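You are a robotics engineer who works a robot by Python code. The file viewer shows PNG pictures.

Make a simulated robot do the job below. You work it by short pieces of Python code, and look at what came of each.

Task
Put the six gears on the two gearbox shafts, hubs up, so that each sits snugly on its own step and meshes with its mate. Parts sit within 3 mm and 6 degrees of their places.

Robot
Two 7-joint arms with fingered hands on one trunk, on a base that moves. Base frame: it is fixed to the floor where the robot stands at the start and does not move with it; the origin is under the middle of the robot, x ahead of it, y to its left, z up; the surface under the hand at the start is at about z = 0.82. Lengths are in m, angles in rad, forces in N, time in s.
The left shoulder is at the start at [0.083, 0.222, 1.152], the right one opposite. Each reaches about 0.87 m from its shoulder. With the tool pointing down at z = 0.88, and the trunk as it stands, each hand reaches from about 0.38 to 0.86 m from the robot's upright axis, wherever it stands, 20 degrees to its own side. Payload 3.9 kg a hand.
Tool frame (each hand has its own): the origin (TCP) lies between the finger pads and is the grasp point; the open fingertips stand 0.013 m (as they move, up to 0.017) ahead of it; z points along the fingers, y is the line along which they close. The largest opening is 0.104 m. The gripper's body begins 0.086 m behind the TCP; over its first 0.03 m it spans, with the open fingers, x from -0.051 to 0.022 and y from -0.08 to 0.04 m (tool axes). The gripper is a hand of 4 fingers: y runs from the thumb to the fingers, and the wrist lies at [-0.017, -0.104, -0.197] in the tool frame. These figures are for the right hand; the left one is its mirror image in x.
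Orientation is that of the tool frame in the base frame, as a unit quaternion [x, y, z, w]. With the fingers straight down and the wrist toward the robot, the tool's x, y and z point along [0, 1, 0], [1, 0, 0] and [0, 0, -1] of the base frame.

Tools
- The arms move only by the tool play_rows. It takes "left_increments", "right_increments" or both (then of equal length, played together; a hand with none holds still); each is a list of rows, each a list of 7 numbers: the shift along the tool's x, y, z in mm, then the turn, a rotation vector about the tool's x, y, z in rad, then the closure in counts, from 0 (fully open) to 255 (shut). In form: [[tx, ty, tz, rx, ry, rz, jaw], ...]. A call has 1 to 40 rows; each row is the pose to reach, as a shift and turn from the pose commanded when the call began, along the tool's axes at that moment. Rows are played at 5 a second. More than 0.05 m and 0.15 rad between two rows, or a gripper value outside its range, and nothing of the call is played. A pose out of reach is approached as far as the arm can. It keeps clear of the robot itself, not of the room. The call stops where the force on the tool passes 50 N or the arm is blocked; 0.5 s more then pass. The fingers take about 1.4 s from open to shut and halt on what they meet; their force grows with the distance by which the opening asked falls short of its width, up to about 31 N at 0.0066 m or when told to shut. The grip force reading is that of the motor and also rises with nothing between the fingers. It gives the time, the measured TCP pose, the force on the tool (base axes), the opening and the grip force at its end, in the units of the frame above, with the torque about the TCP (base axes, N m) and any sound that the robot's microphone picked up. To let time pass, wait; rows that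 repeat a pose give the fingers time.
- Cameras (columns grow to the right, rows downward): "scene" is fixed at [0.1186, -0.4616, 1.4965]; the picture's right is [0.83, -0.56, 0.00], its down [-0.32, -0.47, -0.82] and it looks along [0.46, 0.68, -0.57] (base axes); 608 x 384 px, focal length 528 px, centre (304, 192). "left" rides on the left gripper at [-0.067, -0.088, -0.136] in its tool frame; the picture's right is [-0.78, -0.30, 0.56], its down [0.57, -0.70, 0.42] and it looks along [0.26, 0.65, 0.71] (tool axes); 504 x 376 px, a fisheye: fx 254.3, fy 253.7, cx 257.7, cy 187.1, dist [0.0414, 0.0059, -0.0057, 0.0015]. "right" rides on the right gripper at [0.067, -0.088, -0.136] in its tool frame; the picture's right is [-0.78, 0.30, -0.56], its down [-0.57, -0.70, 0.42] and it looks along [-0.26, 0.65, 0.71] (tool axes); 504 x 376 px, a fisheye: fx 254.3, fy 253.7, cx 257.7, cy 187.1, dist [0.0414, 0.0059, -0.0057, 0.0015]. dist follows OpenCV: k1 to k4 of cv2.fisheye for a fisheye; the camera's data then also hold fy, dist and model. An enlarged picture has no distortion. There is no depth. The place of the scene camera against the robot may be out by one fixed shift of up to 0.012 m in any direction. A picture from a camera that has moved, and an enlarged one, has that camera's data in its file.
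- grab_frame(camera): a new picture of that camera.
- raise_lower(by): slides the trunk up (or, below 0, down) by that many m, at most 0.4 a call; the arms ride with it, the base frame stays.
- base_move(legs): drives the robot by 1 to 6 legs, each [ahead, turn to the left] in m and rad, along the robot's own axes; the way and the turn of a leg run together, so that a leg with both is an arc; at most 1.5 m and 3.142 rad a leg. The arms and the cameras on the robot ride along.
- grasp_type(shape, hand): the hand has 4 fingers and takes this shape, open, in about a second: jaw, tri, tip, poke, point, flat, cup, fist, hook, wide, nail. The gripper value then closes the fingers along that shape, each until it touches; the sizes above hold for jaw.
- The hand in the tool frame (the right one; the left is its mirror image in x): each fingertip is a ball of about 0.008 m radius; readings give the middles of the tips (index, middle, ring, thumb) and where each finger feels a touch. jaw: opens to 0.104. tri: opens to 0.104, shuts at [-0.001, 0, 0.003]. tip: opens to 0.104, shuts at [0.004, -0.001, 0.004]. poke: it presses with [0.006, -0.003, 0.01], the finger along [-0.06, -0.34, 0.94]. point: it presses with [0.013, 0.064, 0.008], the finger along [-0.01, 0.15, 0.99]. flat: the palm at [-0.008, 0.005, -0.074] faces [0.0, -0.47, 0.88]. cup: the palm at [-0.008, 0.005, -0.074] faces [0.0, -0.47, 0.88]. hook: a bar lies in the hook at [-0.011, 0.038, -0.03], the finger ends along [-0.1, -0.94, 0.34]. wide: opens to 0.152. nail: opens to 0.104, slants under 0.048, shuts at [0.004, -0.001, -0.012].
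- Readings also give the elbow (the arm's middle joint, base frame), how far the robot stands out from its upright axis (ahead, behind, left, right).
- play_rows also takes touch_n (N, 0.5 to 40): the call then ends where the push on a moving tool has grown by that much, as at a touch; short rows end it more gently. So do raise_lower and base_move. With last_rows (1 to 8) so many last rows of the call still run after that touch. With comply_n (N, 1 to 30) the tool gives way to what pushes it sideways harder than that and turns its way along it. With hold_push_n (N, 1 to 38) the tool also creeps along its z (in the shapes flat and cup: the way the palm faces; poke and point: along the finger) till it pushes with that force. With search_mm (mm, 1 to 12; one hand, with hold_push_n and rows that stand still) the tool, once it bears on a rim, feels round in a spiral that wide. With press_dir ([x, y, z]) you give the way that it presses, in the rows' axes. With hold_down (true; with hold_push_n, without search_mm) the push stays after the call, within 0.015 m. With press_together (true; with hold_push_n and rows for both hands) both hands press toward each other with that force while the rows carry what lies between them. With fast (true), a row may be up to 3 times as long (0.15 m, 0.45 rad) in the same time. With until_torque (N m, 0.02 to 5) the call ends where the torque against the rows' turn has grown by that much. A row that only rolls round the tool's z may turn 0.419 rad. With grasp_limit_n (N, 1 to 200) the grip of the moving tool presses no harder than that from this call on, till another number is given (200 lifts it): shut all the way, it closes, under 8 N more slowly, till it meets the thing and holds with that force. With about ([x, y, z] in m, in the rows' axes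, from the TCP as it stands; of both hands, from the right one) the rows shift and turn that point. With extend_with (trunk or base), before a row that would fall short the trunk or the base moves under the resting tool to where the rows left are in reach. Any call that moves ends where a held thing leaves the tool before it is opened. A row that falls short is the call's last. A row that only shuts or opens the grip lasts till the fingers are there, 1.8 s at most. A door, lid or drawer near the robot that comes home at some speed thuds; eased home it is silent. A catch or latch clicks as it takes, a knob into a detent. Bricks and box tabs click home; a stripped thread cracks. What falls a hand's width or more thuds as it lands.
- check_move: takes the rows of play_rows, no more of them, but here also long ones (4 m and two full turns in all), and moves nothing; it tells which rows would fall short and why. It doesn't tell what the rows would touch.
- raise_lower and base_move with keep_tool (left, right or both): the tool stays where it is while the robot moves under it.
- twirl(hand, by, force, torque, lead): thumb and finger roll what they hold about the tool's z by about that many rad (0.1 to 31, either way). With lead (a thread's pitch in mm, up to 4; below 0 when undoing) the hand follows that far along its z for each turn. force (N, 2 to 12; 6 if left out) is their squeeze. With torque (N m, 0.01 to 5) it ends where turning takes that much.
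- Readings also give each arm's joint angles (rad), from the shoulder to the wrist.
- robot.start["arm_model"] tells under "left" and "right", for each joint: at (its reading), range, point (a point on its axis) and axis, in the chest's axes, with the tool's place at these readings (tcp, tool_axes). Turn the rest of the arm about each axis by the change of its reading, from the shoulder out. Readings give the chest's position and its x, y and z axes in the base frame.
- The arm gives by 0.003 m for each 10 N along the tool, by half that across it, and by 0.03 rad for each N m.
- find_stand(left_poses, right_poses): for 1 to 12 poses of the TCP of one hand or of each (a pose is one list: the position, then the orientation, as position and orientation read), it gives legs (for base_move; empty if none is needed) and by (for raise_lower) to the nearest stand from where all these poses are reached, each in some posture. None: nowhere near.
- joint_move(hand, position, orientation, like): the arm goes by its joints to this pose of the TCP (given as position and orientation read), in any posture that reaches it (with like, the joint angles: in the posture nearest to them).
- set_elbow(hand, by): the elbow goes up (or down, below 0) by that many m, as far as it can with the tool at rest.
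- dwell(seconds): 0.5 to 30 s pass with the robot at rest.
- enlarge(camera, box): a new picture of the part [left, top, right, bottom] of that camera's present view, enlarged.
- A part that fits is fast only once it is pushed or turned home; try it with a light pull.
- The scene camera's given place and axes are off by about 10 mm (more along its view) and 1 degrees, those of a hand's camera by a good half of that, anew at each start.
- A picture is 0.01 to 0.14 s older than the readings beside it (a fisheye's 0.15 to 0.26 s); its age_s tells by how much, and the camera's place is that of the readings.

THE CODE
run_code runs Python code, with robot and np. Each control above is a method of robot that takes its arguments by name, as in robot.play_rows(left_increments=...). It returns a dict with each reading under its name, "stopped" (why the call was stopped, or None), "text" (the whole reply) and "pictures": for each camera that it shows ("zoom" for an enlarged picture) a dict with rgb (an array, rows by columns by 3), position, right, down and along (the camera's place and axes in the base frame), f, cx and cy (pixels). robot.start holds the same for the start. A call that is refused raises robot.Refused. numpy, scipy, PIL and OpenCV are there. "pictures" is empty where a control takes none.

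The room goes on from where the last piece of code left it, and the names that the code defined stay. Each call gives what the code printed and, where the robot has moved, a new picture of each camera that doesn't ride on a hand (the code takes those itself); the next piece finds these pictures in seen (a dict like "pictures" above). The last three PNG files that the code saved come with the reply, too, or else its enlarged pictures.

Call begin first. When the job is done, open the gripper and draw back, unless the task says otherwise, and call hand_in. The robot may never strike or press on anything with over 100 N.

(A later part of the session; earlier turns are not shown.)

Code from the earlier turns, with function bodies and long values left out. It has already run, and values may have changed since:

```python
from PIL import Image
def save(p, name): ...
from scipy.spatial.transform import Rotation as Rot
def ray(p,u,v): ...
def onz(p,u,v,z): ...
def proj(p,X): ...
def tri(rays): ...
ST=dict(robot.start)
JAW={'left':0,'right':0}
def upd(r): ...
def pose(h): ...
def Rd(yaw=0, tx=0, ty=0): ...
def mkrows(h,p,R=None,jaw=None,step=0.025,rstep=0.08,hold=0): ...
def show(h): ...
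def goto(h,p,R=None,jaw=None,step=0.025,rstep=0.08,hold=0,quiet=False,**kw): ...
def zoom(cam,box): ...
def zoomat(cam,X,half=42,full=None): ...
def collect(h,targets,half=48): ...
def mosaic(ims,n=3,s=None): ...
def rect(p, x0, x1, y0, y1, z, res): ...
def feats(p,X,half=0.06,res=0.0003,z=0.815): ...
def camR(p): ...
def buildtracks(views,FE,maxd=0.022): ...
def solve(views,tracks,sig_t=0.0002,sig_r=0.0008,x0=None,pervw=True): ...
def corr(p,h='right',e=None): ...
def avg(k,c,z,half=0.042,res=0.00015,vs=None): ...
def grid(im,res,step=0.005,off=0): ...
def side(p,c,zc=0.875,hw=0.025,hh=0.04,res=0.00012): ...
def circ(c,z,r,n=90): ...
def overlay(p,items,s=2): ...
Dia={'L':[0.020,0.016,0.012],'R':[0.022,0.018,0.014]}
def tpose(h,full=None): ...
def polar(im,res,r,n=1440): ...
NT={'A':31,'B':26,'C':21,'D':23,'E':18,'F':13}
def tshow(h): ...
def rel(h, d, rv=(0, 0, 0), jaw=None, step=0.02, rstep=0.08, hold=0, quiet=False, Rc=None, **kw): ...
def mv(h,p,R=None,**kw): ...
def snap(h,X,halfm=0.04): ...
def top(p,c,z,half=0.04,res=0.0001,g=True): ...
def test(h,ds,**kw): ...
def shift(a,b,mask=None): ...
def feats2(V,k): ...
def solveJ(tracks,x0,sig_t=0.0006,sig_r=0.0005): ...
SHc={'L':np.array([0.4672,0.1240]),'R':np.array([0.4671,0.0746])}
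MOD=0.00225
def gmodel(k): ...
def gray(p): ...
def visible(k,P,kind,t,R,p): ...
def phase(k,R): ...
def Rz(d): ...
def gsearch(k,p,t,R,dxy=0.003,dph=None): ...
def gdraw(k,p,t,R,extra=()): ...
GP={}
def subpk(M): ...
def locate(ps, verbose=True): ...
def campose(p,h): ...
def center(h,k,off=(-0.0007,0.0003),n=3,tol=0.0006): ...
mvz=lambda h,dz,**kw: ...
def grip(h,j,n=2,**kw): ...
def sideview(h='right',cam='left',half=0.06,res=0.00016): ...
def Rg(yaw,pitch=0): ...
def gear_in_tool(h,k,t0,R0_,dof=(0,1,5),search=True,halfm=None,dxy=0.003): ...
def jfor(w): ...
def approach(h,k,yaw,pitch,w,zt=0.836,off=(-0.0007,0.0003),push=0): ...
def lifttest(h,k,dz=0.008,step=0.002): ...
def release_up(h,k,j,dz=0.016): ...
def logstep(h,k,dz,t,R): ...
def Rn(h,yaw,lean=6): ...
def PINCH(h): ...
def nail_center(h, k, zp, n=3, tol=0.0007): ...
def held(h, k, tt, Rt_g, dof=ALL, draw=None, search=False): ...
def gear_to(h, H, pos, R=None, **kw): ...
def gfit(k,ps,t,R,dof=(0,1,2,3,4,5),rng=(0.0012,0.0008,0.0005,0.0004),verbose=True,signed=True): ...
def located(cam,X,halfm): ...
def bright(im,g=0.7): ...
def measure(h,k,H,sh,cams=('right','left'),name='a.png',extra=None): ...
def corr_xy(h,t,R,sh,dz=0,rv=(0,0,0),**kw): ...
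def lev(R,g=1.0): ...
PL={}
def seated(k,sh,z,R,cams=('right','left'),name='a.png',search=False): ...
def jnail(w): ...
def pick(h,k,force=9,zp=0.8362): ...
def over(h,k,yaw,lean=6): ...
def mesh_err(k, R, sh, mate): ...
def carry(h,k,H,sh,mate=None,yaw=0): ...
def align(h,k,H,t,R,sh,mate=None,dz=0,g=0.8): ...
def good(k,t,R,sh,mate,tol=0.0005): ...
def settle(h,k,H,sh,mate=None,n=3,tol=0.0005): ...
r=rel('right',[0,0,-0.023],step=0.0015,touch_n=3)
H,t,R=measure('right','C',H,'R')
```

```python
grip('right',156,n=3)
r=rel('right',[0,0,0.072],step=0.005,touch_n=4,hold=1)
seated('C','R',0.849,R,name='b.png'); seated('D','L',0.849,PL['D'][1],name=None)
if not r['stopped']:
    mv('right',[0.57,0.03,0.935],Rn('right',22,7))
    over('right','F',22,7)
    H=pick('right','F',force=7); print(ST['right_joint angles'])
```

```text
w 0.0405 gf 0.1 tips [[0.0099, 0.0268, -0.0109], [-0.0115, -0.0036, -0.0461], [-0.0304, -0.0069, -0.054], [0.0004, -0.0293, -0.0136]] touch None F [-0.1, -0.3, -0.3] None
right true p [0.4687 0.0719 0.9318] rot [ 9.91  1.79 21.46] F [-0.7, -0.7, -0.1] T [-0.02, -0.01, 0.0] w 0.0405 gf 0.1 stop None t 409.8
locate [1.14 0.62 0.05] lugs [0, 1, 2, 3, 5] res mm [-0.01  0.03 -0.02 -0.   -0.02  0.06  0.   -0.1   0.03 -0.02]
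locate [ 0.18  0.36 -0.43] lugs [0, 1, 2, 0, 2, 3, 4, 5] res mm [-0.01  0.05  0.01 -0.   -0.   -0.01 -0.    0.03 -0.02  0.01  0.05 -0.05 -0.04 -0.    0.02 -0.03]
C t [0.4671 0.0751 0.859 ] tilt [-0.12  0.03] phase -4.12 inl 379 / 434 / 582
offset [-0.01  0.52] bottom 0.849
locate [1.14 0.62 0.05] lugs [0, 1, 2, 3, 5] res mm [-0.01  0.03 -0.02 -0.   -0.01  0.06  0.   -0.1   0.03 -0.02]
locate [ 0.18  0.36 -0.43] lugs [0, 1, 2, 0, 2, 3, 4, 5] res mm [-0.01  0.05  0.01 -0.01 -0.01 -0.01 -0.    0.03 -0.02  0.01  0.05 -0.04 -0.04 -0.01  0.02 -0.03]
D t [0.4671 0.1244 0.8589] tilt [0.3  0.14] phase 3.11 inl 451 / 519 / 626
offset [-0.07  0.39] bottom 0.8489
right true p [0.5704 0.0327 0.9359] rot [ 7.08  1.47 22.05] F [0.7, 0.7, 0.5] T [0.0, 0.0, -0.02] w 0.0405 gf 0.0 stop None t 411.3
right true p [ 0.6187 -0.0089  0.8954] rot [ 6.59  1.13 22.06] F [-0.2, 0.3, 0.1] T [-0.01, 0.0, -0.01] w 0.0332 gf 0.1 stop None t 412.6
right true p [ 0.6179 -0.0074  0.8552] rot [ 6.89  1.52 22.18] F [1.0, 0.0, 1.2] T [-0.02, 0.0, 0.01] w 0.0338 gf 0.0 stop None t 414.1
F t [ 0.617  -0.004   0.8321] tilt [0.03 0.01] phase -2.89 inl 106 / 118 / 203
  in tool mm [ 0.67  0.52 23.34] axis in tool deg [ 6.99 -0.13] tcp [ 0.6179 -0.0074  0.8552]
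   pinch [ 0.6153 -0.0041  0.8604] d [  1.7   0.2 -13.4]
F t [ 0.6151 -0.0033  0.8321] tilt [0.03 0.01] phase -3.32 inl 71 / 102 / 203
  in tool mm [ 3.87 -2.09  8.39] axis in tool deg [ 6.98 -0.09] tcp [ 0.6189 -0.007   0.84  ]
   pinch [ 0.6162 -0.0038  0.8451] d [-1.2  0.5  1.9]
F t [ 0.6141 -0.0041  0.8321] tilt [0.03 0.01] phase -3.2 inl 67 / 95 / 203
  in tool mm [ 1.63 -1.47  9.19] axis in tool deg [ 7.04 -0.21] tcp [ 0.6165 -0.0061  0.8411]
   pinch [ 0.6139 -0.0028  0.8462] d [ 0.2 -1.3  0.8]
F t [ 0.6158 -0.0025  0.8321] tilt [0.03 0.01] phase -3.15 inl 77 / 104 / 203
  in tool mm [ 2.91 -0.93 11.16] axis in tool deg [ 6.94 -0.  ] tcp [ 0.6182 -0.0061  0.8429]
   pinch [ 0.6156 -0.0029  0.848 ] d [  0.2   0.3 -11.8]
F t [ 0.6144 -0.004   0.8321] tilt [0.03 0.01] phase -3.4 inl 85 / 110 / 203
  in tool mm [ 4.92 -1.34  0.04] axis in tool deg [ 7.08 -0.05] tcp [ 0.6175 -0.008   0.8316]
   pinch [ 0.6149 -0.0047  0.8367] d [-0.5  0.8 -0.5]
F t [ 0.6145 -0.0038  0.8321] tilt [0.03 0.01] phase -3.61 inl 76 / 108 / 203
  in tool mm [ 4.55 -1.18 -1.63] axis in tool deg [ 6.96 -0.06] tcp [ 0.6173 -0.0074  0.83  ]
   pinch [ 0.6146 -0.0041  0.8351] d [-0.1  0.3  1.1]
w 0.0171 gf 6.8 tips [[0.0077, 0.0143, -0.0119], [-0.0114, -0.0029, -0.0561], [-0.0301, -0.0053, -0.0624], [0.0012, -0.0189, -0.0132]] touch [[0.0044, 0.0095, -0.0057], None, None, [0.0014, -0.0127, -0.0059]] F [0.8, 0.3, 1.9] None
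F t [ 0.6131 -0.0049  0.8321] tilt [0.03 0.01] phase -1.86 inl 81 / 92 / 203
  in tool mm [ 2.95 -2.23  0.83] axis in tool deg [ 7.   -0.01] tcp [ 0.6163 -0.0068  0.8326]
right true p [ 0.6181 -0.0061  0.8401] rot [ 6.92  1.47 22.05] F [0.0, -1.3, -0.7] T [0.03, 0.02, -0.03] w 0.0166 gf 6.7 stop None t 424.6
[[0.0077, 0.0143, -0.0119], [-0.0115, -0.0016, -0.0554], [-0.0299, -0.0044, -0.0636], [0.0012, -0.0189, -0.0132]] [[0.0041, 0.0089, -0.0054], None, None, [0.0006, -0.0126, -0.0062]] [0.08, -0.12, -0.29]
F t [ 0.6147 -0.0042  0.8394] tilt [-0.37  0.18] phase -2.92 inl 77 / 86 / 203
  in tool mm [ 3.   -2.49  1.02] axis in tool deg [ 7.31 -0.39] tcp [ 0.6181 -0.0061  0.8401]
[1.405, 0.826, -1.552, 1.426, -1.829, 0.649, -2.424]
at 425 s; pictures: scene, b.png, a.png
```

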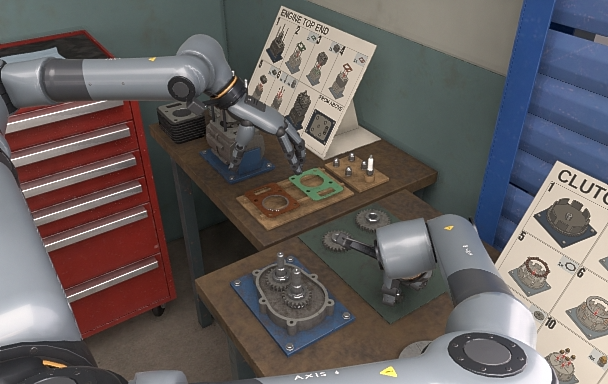

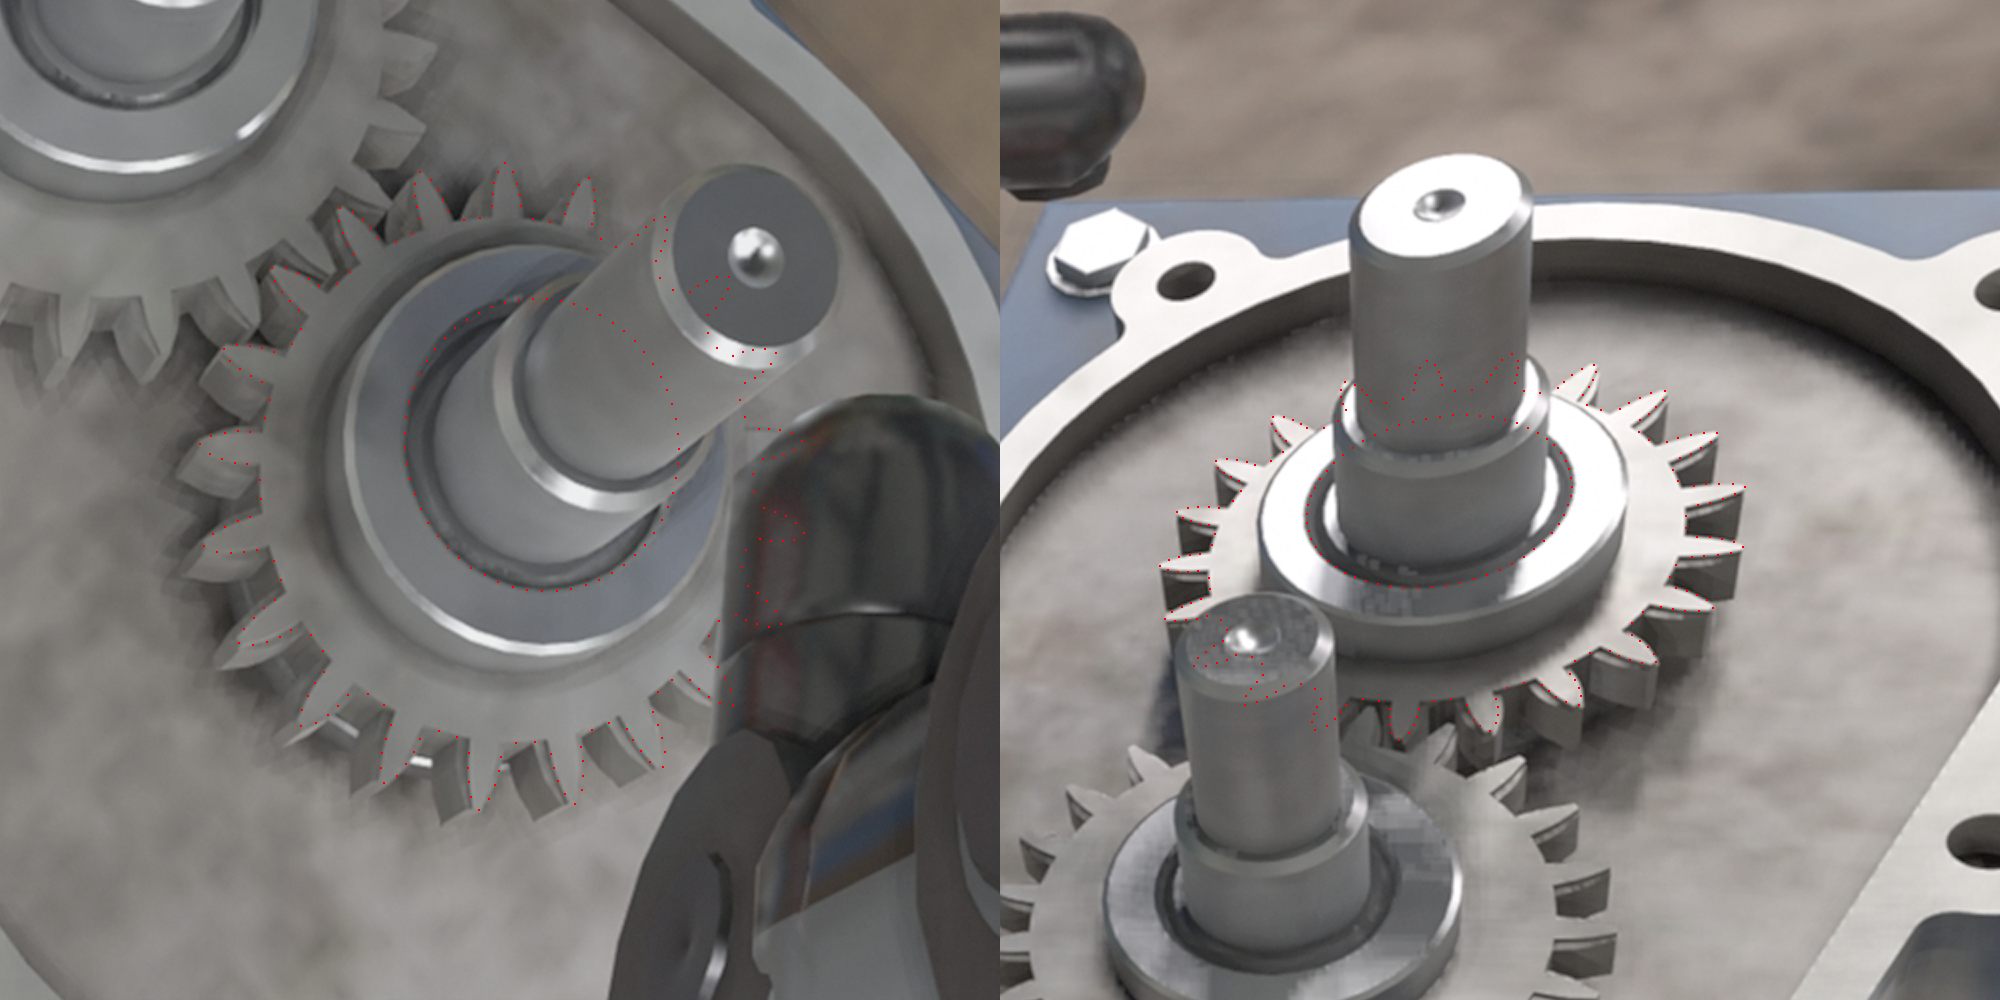

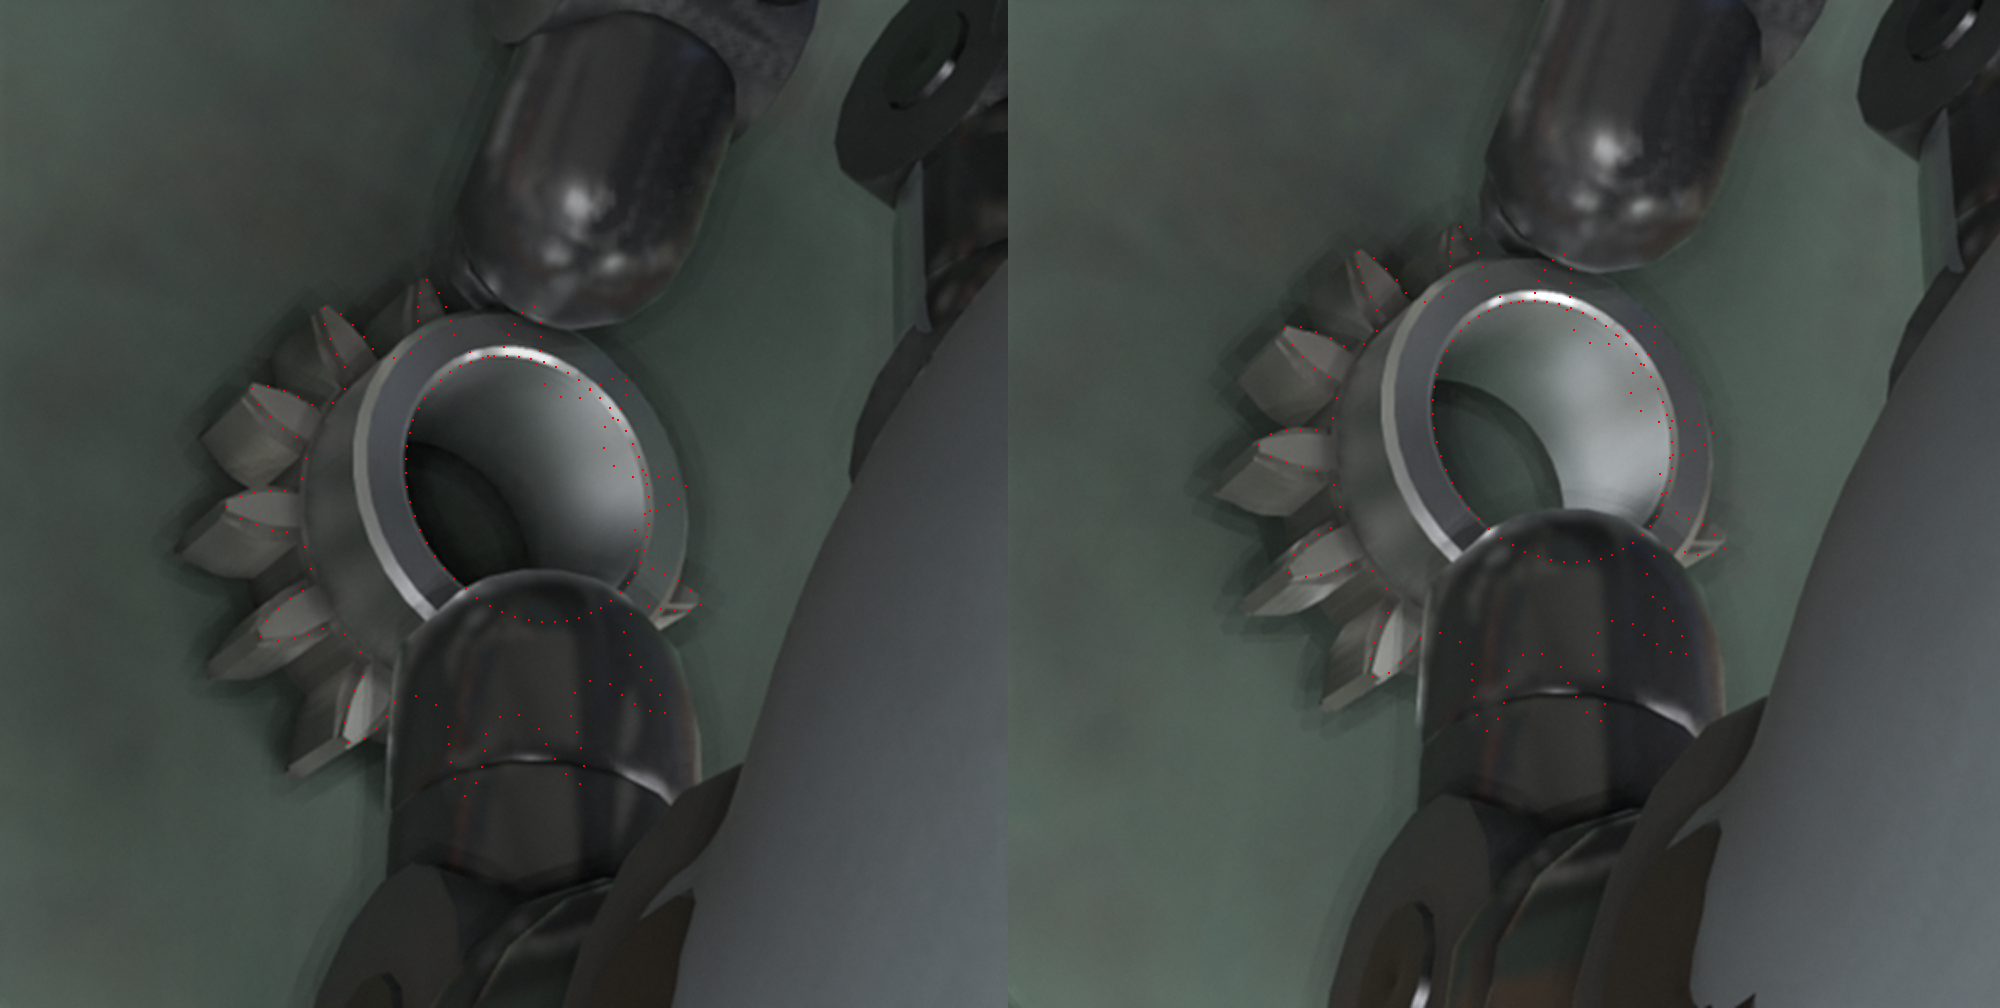

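```python
H=carry('right','F',H,'L',None,yaw=12)
H,t,R=measure('right','F',H,'L')
align('right','F',H,t,R,'L',None,-0.005)
H,t,R=settle('right','F',H,'L',tol=0.0007)
```

```text
right true p [ 0.6173 -0.0067  0.8869] rot [ 6.98  1.46 22.12] F [0.1, -0.1, 0.1] T [0.03, -0.02, -0.02] w 0.0166 gf 6.9 stop None t 426.2
right true p [0.5536 0.1245 0.9373] rot [ 6.67  2.08 34.11] F [0.9, -0.5, -0.5] T [0.01, -0.01, -0.02] w 0.0166 gf 7.5 stop None t 429.7
right true p [0.4711 0.1217 0.9321] rot [ 7.22  2.21 34.05] F [0.2, 0.2, -0.1] T [0.01, -0.01, -0.03] w 0.0157 gf 7.0 stop None t 432.0
F t [0.4669 0.123  0.9313] tilt [ 0.51 -1.75] phase 11.13 inl 52 / 69 / 203
  in tool mm [ 3.3  -2.76  1.28] axis in tool deg [ 5.7  -0.56] tcp [0.4711 0.1217 0.9321]
locate [ 1.47 -0.13  0.79] lugs [0, 1, 1, 3] res mm [-0.07  0.07 -0.02  0.01  0.02 -0.02  0.05 -0.05]
locate [-0.08  0.32 -0.27] lugs [0, 1, 0, 3, 4, 5] res mm [-0.02  0.04 -0.01  0.    0.    0.02  0.06 -0.03 -0.05  0.01  0.02 -0.05]
F t [0.469  0.1225 0.9314] tilt [-1.36  3.57] phase 9.54 inl 156 / 202 / 406
bottom z 0.9215 offset mm [ 2.09 -2.1 ] hubtop offset [ 1.66 -0.98] in tool [ 2.54 -2.42  1.78]
locate [ 2.04 -1.56  0.49] lugs [0, 1, 0, 1, 3] res mm [-0.07  0.03 -0.01  0.   -0.02  0.04  0.02  0.    0.07 -0.08]
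locate [ 0.38  0.04 -0.38] lugs [0, 1, 0, 3, 4, 5] res mm [-0.03  0.02  0.    0.02 -0.01  0.03  0.05 -0.04 -0.03 -0.01  0.02 -0.03]
F t [0.4676 0.1239 0.9262] tilt [ 0.18 -0.03] phase 9.7 inl 165 / 212 / 406
bottom z 0.9162 offset mm [ 0.36 -0.06] hubtop offset [ 0.42 -0.07] in tool [ 2.71 -2.36  1.88]
off 0.37 tilt 0.18 mesh 0.00
at 433 s; pictures: scene, a.png
```

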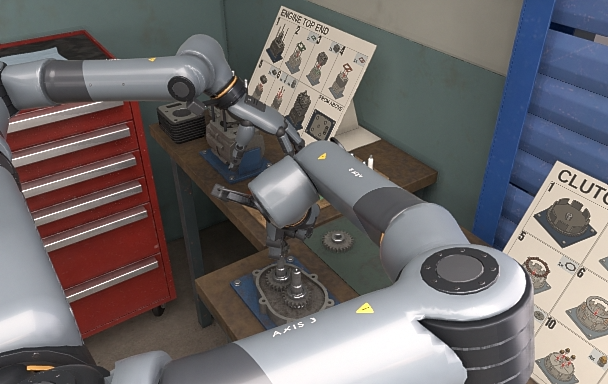

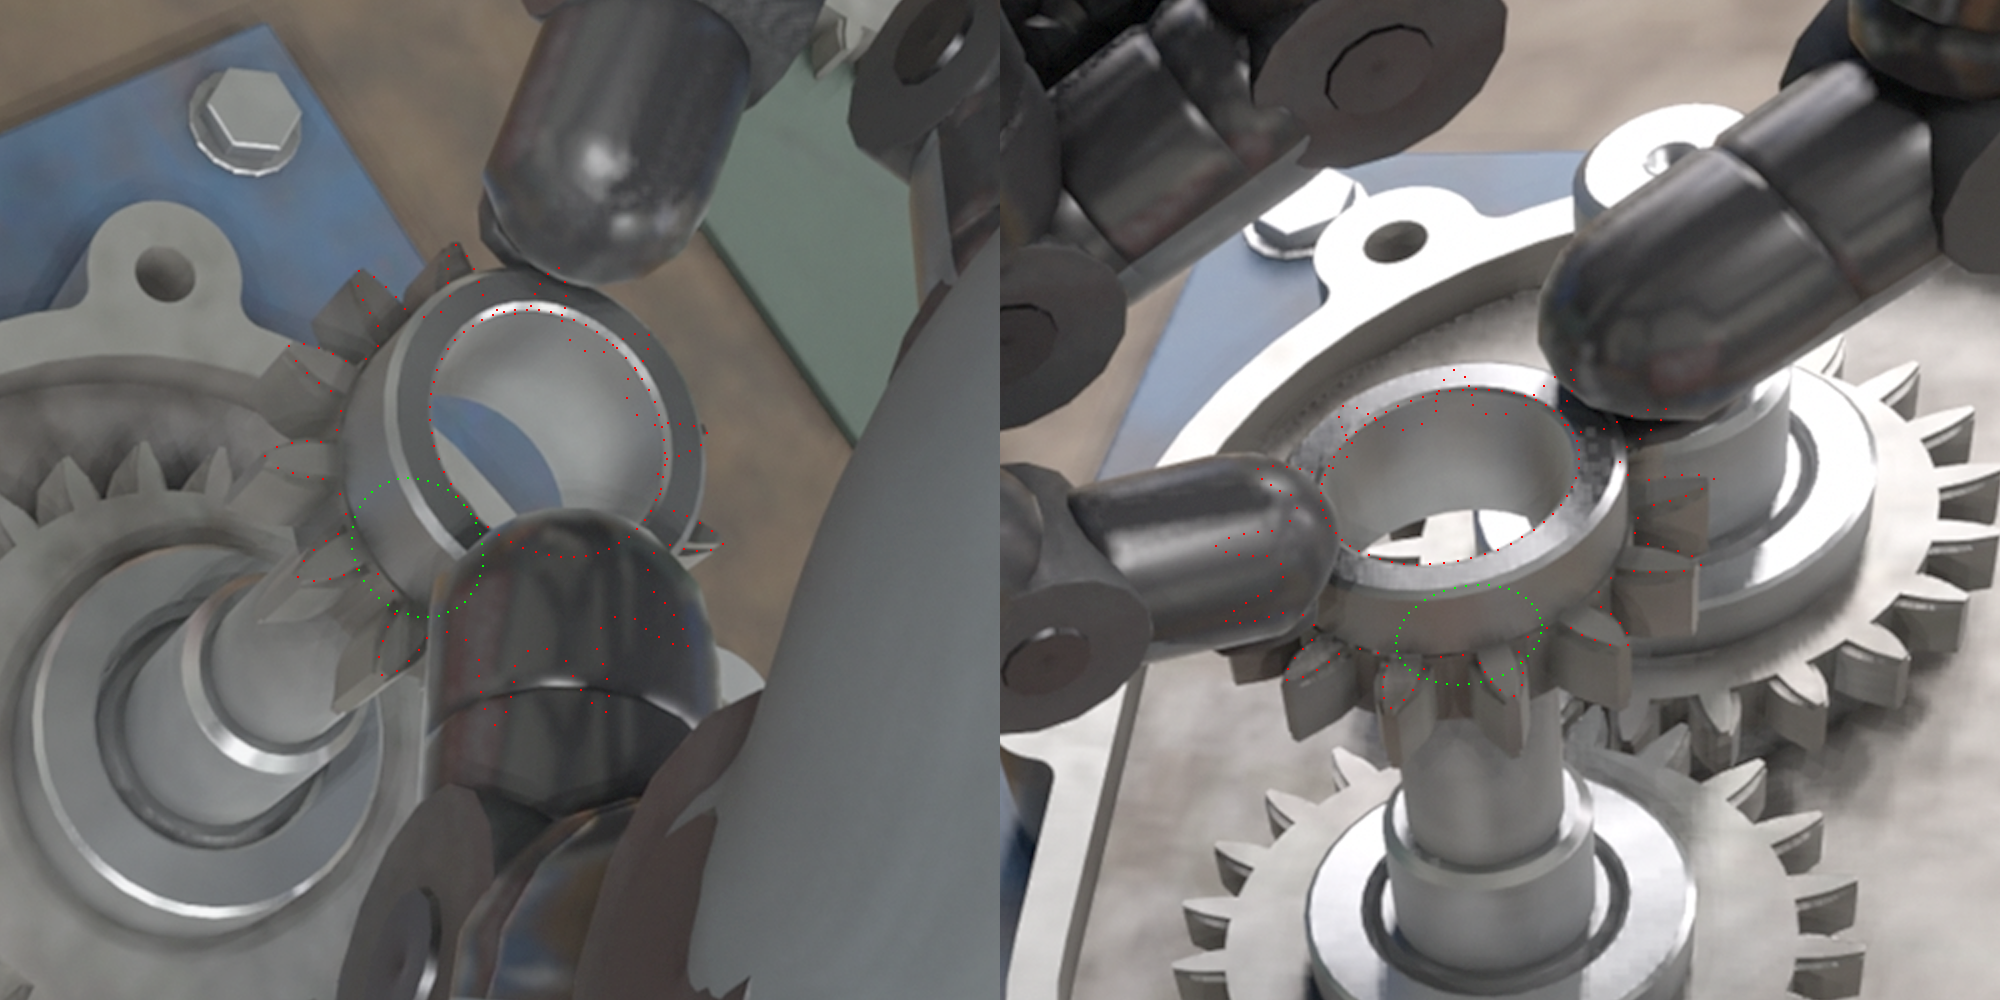

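```python
r=rel('right',[0,0,0.8985-t[2]],step=0.002,touch_n=2,hold=1); print(r.get('right_touch'))
H,t,R=settle('right','F',H,'L')
if not r['stopped'] and good('F',t,R,'L',None,0.0007):
    r=rel('right',[0,0,0.874-t[2]],step=0.0015,touch_n=3); print(r.get('right_touch'))
    H,t,R=measure('right','F',H,'L',name='b.png')
```

```text
right true p [0.4706 0.1229 0.8996] rot [10.16  2.29 34.  ] F [0.4, 0.8, -0.7] T [0.02, 0.02, -0.01] w 0.0156 gf 7.4 stop None t 436.1
[[0.0038, 0.0094, -0.0046], None, None, [0.0015, -0.0133, -0.0051]]
locate [ 0.03 -0.42  1.68] lugs [0, 1, 0, 1, 3] res mm [-0.03  0.    0.02 -0.03 -0.01  0.03  0.03 -0.01 -0.01  0.01]
locate [ 0.18  0.1  -0.34] lugs [0, 1, 0, 3, 5] res mm [-0.05  0.05  0.02 -0.   -0.03  0.02  0.06 -0.05  0.   -0.03]
F t [0.4643 0.1234 0.9045] tilt [ 0.98 -0.83] phase 11.48 inl 109 / 145 / 406
bottom z 0.8945 offset mm [-3.06 -0.5 ] hubtop offset [-2.75 -0.76] in tool [ 4.79 -4.7  -2.5 ]
off 3.09 tilt 1.29 mesh 0.00
locate [1.41 0.29 1.08] lugs [0, 1, 0, 1, 3] res mm [-0.05  0.03 -0.02 -0.04  0.    0.09 -0.   -0.02  0.07 -0.04]
locate [ 0.36  0.27 -0.52] lugs [0, 1, 0, 3, 5] res mm [-0.05  0.06 -0.    0.   -0.04  0.02  0.05 -0.05  0.03 -0.03]
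F t [0.4671 0.1243 0.9028] tilt [-1.06  3.37] phase 9.5 inl 130 / 168 / 406
bottom z 0.8929 offset mm [ 0.13 -0.32] hubtop offset [-0.21  0.74] in tool [ 3.94 -4.23 -1.65]
off 0.28 tilt 3.53 mesh 0.00
locate [-0.44 -0.6  -0.21] lugs [0, 1, 0, 1, 3] res mm [-0.04 -0.03  0.03 -0.03  0.01  0.04  0.04  0.03 -0.03 -0.01]
locate [ 0.17  0.07 -0.31] lugs [0, 1, 0, 3, 5] res mm [-0.06  0.06  0.01 -0.01 -0.05  0.04  0.05 -0.07  0.04 -0.04]
F t [0.4692 0.1244 0.8999] tilt [-0.59  2.42] phase 8.79 inl 148 / 189 / 406
bottom z 0.8899 offset mm [ 2.15 -0.04] hubtop offset [1.96 0.72] in tool [ 2.75 -2.68  1.28]
off 2.14 tilt 2.49 mesh 0.00
off 2.14 tilt 2.49 mesh 0.00
at 438 s; pictures: scene, a.png
```

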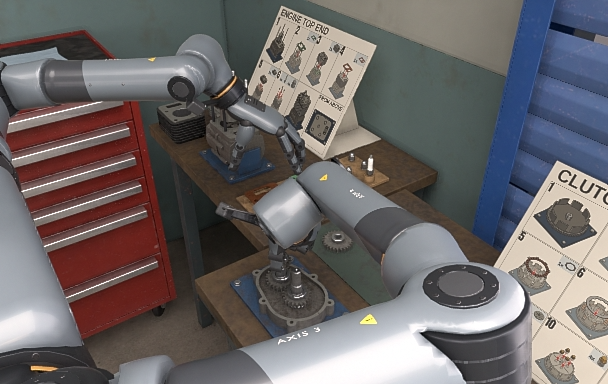

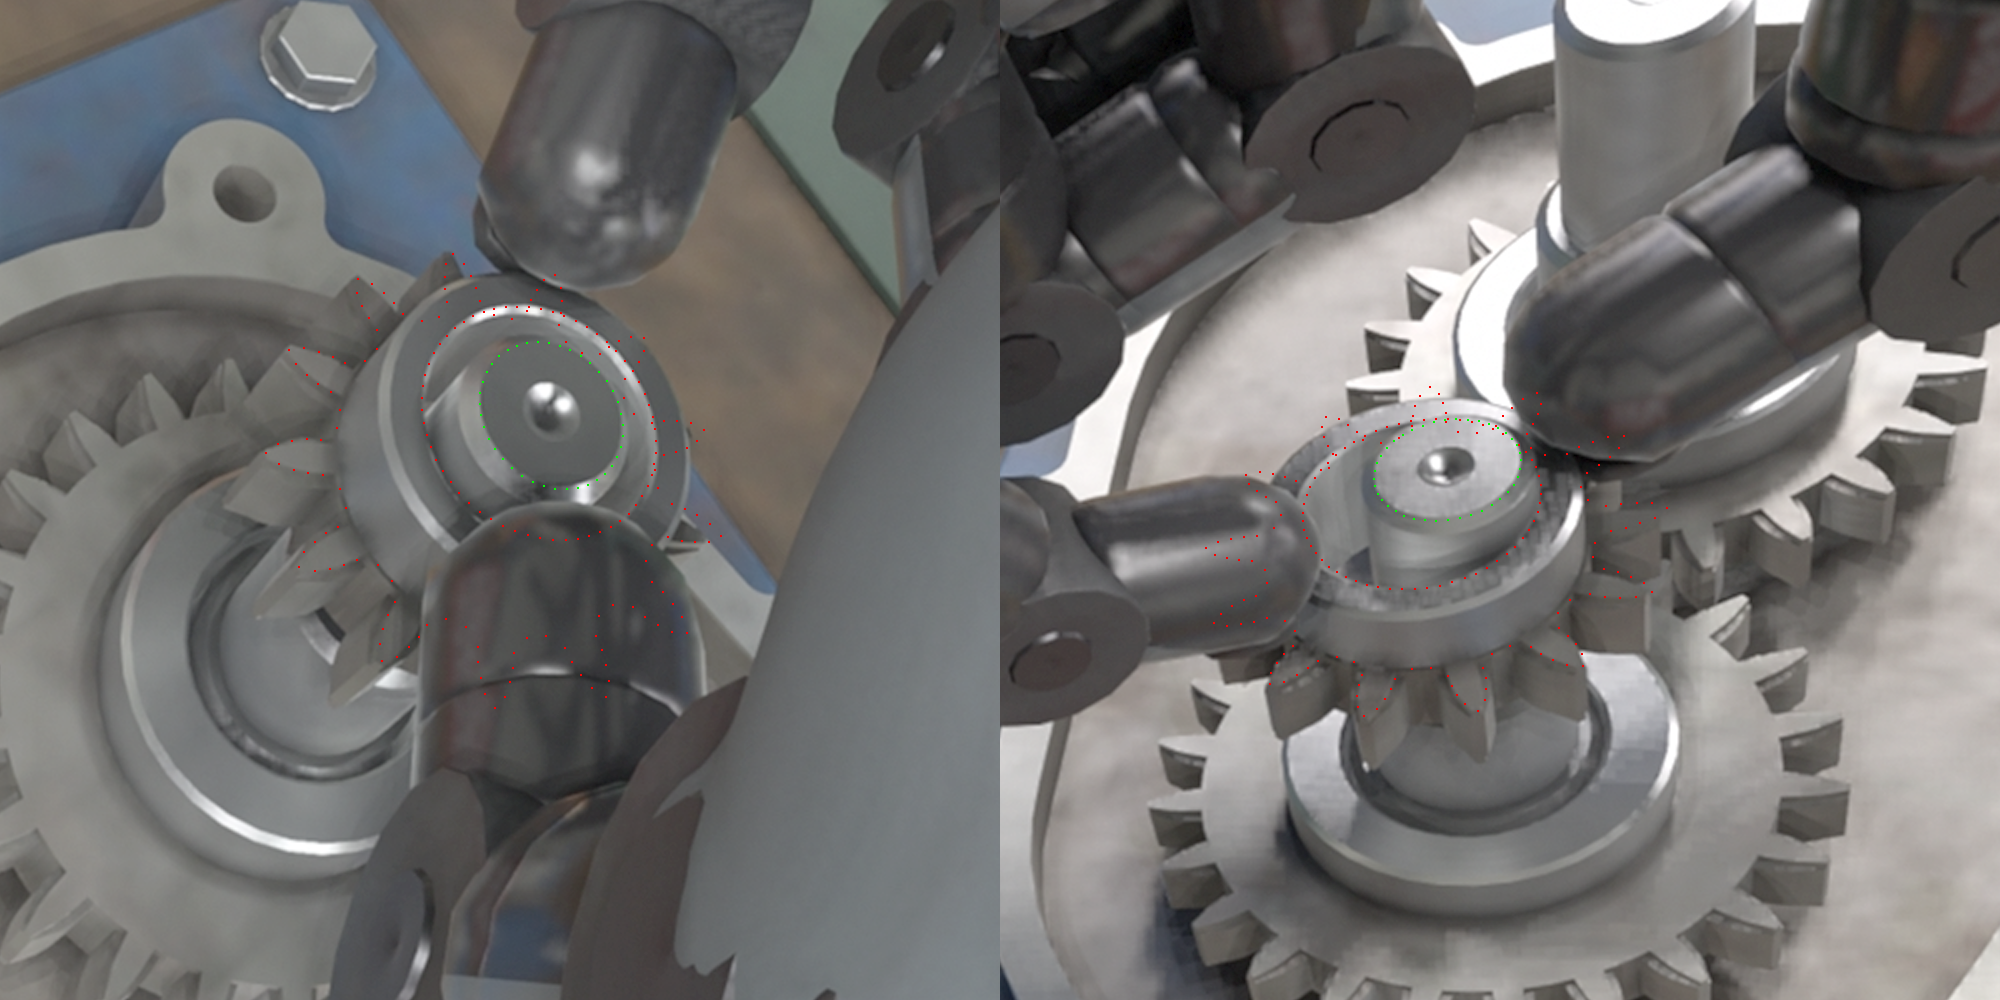

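```python
def measure(h,k,H,sh,cams=('right','left'),name='a.png',extra=None):
    pt,Rt=tpose(h); t=pt+Rt@H[0]; R=Rt@H[1]; ps={}
    for cam in cams:
        ps[cam],d=located(cam,t,max(0.032,MOD*NT[k]/2+0.014))
        if cam==h: t=t+d; pt=pt+d
    P=list(ps.values()); res=[]; ray_=t-ps[h]['position']; ray_/=np.linalg.norm(ray_)
    for s in(0,-0.001,0.001,-0.002,0.002):
        try:
            a=gfit(k,P,t+s*ray_,R,dof=(0,1,2,5),signed=False,verbose=False,rng=(0.001,0.0007))
            res.append(gfit(k,P,a[0],a[1],signed=False,verbose=False,rng=(0.0007,0.0005,0.0004)))
        except Exception as ex: print(ex)
    t,R,_=max(res,key=lambda a:a[2])
    t,R,_=gfit(k,P,t,R,signed=False,rng=(0.0005,0.0004))
    bot=t-0.010*R[:,2]
    print('bottom z %.4f'%bot[2],'offset mm',((bot[:2]-SHc[sh])*1000).round(2),'hubtop offset',(((t+0.008*R[:,2])[:2]-SHc[sh])*1000).round(2),'in tool',(Rt.T@(t-pt)*1000).round(2),np.degrees(Rt.T@R[:,2])[:2].round(1),[a[2] for a in res])
    ex=[(circ(SHc[sh],0.912,Dia[sh][2]/2-0.001,40),(0,255,0))]+(extra or [])
    Image.fromarray(np.hstack([bright(gdraw(k,p,t,R,ex))[4:-4,4:-4] for p in ps.values()])).save(name)
    return (Rt.T@(t-pt),Rt.T@R),t,R
_loc=locate
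def locate(ps,verbose=False): return _loc(ps,verbose)
H=(np.array([2.71,-2.36,1.88])/1000,H[1])
H,t,R=measure('right','F',H,'L'); tshow('right')
align('right','F',H,t,R,'L',None,-0.001)
H,t,R=measure('right','F',H,'L'); tshow('right')
```

```text
F t [0.4693 0.1245 0.8998] tilt [-0.61  1.58] phase 9.28 inl 151 / 199 / 406
bottom z 0.8898 offset mm [2.21 0.23] hubtop offset [2.02 0.73] in tool [ 2.8  -2.57  1.42] [13.3  2.4] [np.int64(151), np.int64(154), np.int64(151), np.int64(154), np.int64(145)]
right true p [0.4735 0.124  0.9009] rot [12.01  1.49 34.14] F [-2.2, -1.2, 0.2] T [0.0, 0.0, 0.02] w 0.015 gf 7.1 stop None t 437.9
F t [0.4678 0.1243 0.8989] tilt [-0.24  0.18] phase 9.97 inl 148 / 197 / 406
bottom z 0.8889 offset mm [0.67 0.27] hubtop offset [0.59 0.33] in tool [ 2.76 -2.35  1.54] [13.6  2.1] [np.int64(147), np.int64(148), np.int64(152), np.int64(131), np.int64(149)]
right true p [0.4717 0.1226 0.8995] rot [13.72  1.93 34.13] F [0.4, -0.5, -1.3] T [-0.02, 0.06, -0.02] w 0.0147 gf 6.6 stop None t 439.2
at 439 s; pictures: scene, a.png
```

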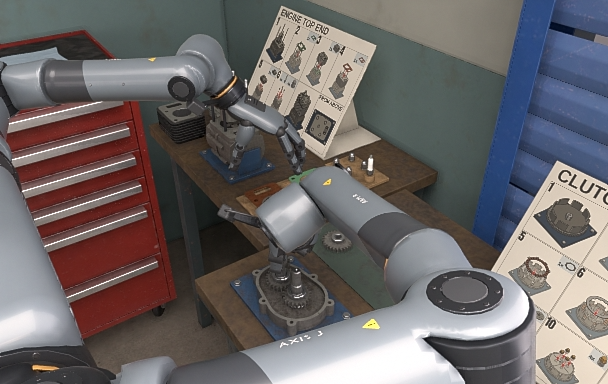

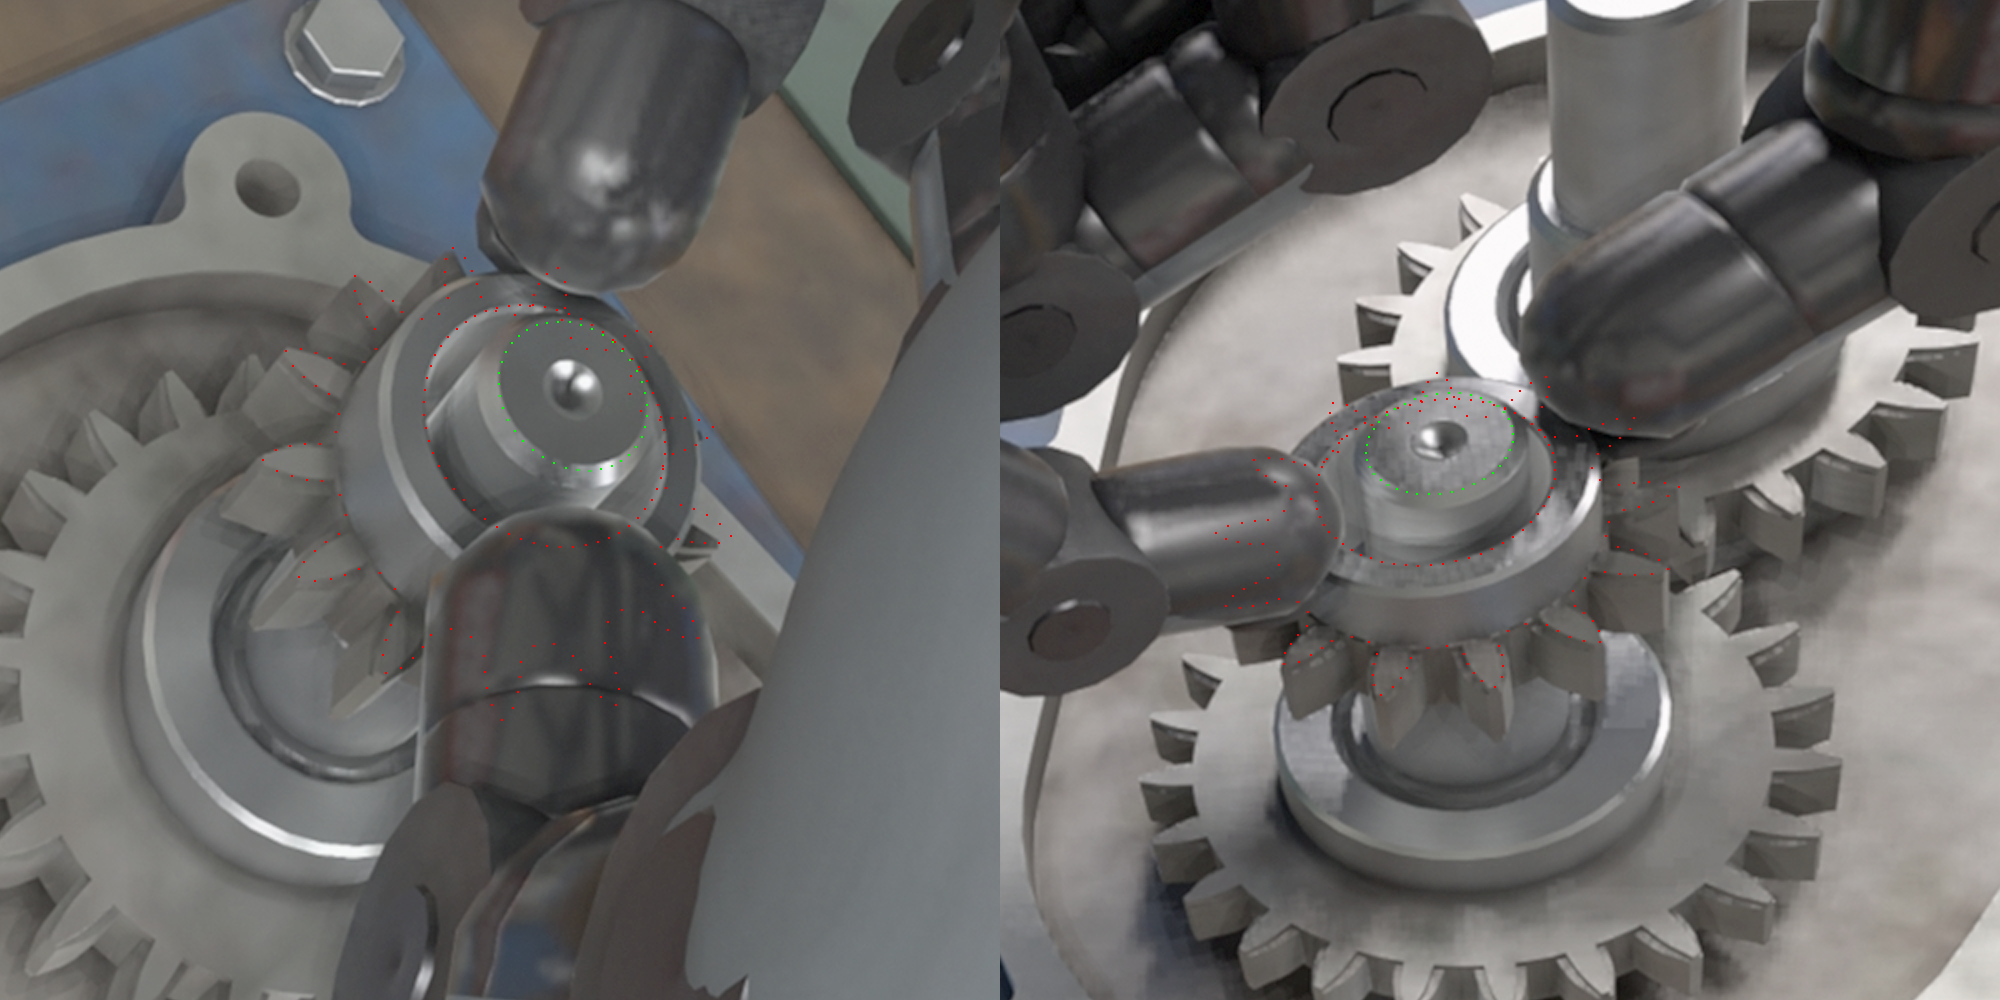

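```python
rel('right',[-0.0006,-0.0002,-0.001],hold=2,quiet=True)
H,t,R=measure('right','F',H,'L')
if good('F',t,R,'L',None,0.0008):
    r=rel('right',[0,0,0.874-t[2]],step=0.0015,touch_n=3); print(r.get('right_touch'))
    H,t,R=measure('right','F',H,'L')
```

```text
F t [0.4672 0.1235 0.8979] tilt [-0.29  0.  ] phase 9.74 inl 139 / 186 / 406
bottom z 0.8879 offset mm [ 0.06 -0.5 ] hubtop offset [-0.03 -0.5 ] in tool [ 2.81 -2.39  1.51] [13.5  1.9] [np.int64(145), np.int64(137), np.int64(140), np.int64(131), np.int64(138)]
off 0.51 tilt 0.29 mesh 0.00
right true p [0.4694 0.1227 0.8771] rot [13.74  1.91 34.13] F [0.2, -0.2, 0.7] T [0.01, -0.01, 0.01] w 0.0149 gf 6.5 stop stopped in row 16 (right hand): the force on the tool changed by as much as was asked; the commanded pose now lies on the row's line, as far along as the tool got t 443.6
[[0.0029, 0.0092, -0.0039], None, None, [0.0013, -0.0127, -0.0049]]
F t [0.4673 0.1242 0.8762] tilt [-0.03  1.03] phase 9.6 inl 142 / 179 / 406
bottom z 0.8662 offset mm [0.09 0.06] hubtop offset [0.08 0.38] in tool [ 2.41 -2.26  2.01] [14.2  2.7] [np.int64(143), np.int64(141), np.int64(143), np.int64(102), np.int64(141)]
at 444 s; pictures: scene, a.png
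```

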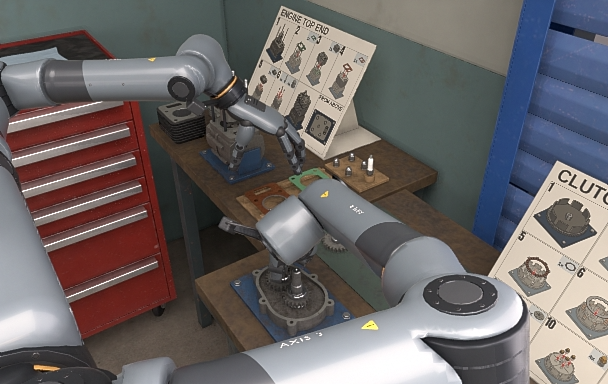

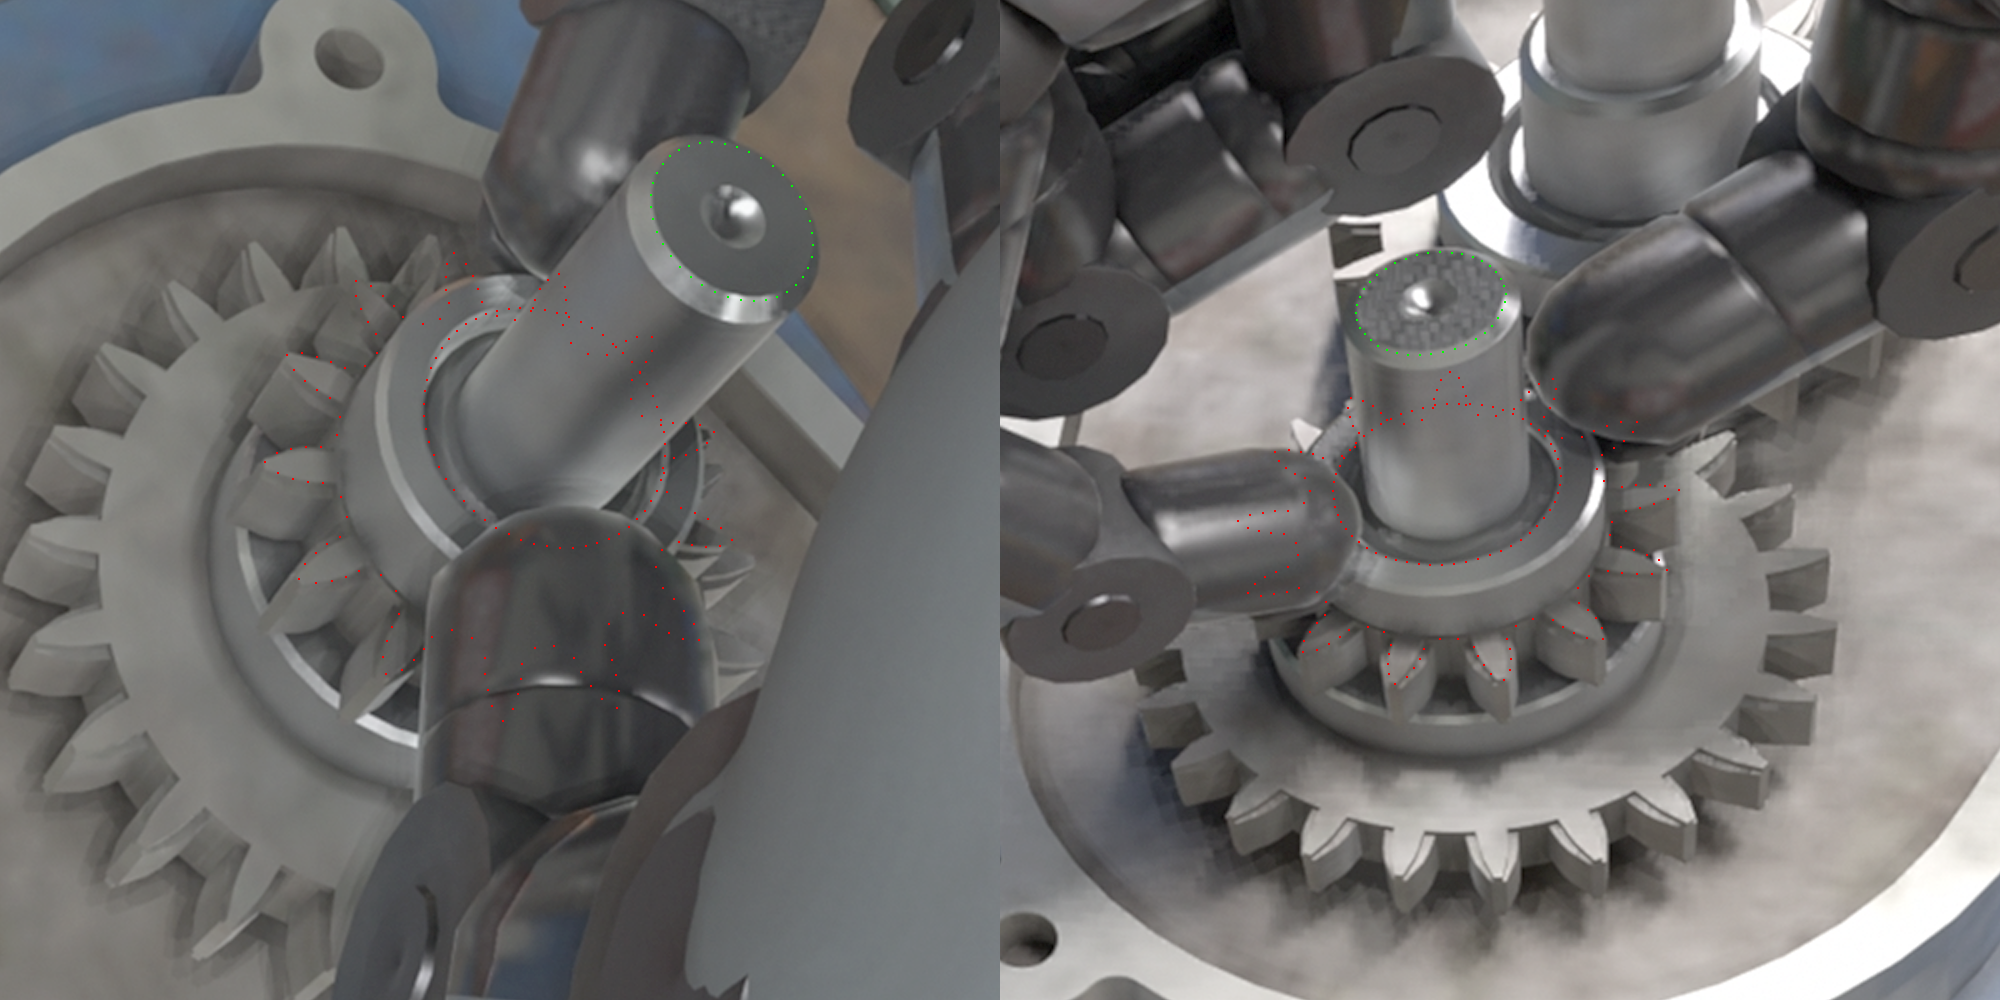

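```python
grip('right',jnail(0.033),n=3)
r=rel('right',[0,0,0.06],step=0.005,touch_n=4,hold=1)
seated('F','L',0.867,R,name='b.png')
RV=([0.53,-0.08,0.99],Rd(35))
mv('right',*RV)
upd(robot.grasp_type(shape='nail',hand='left')); JAW['left']=0
grip('left',155,n=4)
def chk(h,seq):
    p0,Rc=pose(h); rows=[]
    for p,R_ in seq: rows.append([*map(float,Rc.T@(np.array(p)-p0)*1000),*map(float,Rot.from_matrix(Rc.T@R_).as_rotvec()),JAW[h]])
    print(robot.check_move(**{h+'_increments':rows})['text'].split('\n')[0])
chk('left',[([0.73,0.19,0.90],Rn('left',-15,7)),([0.733,0.19,0.83],Rn('left',-15,7)),([0.73,0.19,0.90],Rn('left',-15,7)),([0.55,0.075,0.94],Rn('left',-33,7)),([0.467,0.077,0.94],Rn('left',-33,7)),([0.467,0.077,0.876],Rn('left',-33,7))])
print(GP['A'][0],ST['left_joint angles'])
```

```text
w 0.034 gf 0.1 tips [[0.0086, 0.0241, -0.012], [-0.0112, -0.0041, -0.0461], [-0.0303, -0.007, -0.054], [0.0003, -0.0264, -0.0129]] touch None F [-0.6, 0.4, -0.9] None
right true p [0.47   0.1225 0.9383] rot [13.76  1.88 34.09] F [-0.2, -0.3, -0.2] T [0.01, -0.04, -0.03] w 0.034 gf 0.0 stop None t 448.2
F t [0.4673 0.1242 0.876 ] tilt [-0.43  0.19] phase 10.02 inl 190 / 229 / 406
offset [0.12 0.19] bottom 0.866
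right true p [ 0.5303 -0.0795  0.9898] rot [-0.19  0.16 35.14] F [0.5, 0.9, -0.5] T [-0.01, 0.03, -0.02] w 0.034 gf 0.0 stop None t 450.9
w 0.041 gf 0.0 tips [[-0.01, 0.0273, -0.0117], [0.0108, -0.0044, -0.0458], [0.0304, -0.0066, -0.0539], [-0.0008, -0.0287, -0.0129]] touch None F [0.1, 0.5, -0.4] None
every row is in reach
[0.7312 0.1857 0.832 ] [0.405, 1.559, -0.278, 2.19, 1.545, -1.014, 0.161]
at 454 s; pictures: scene, b.png
```

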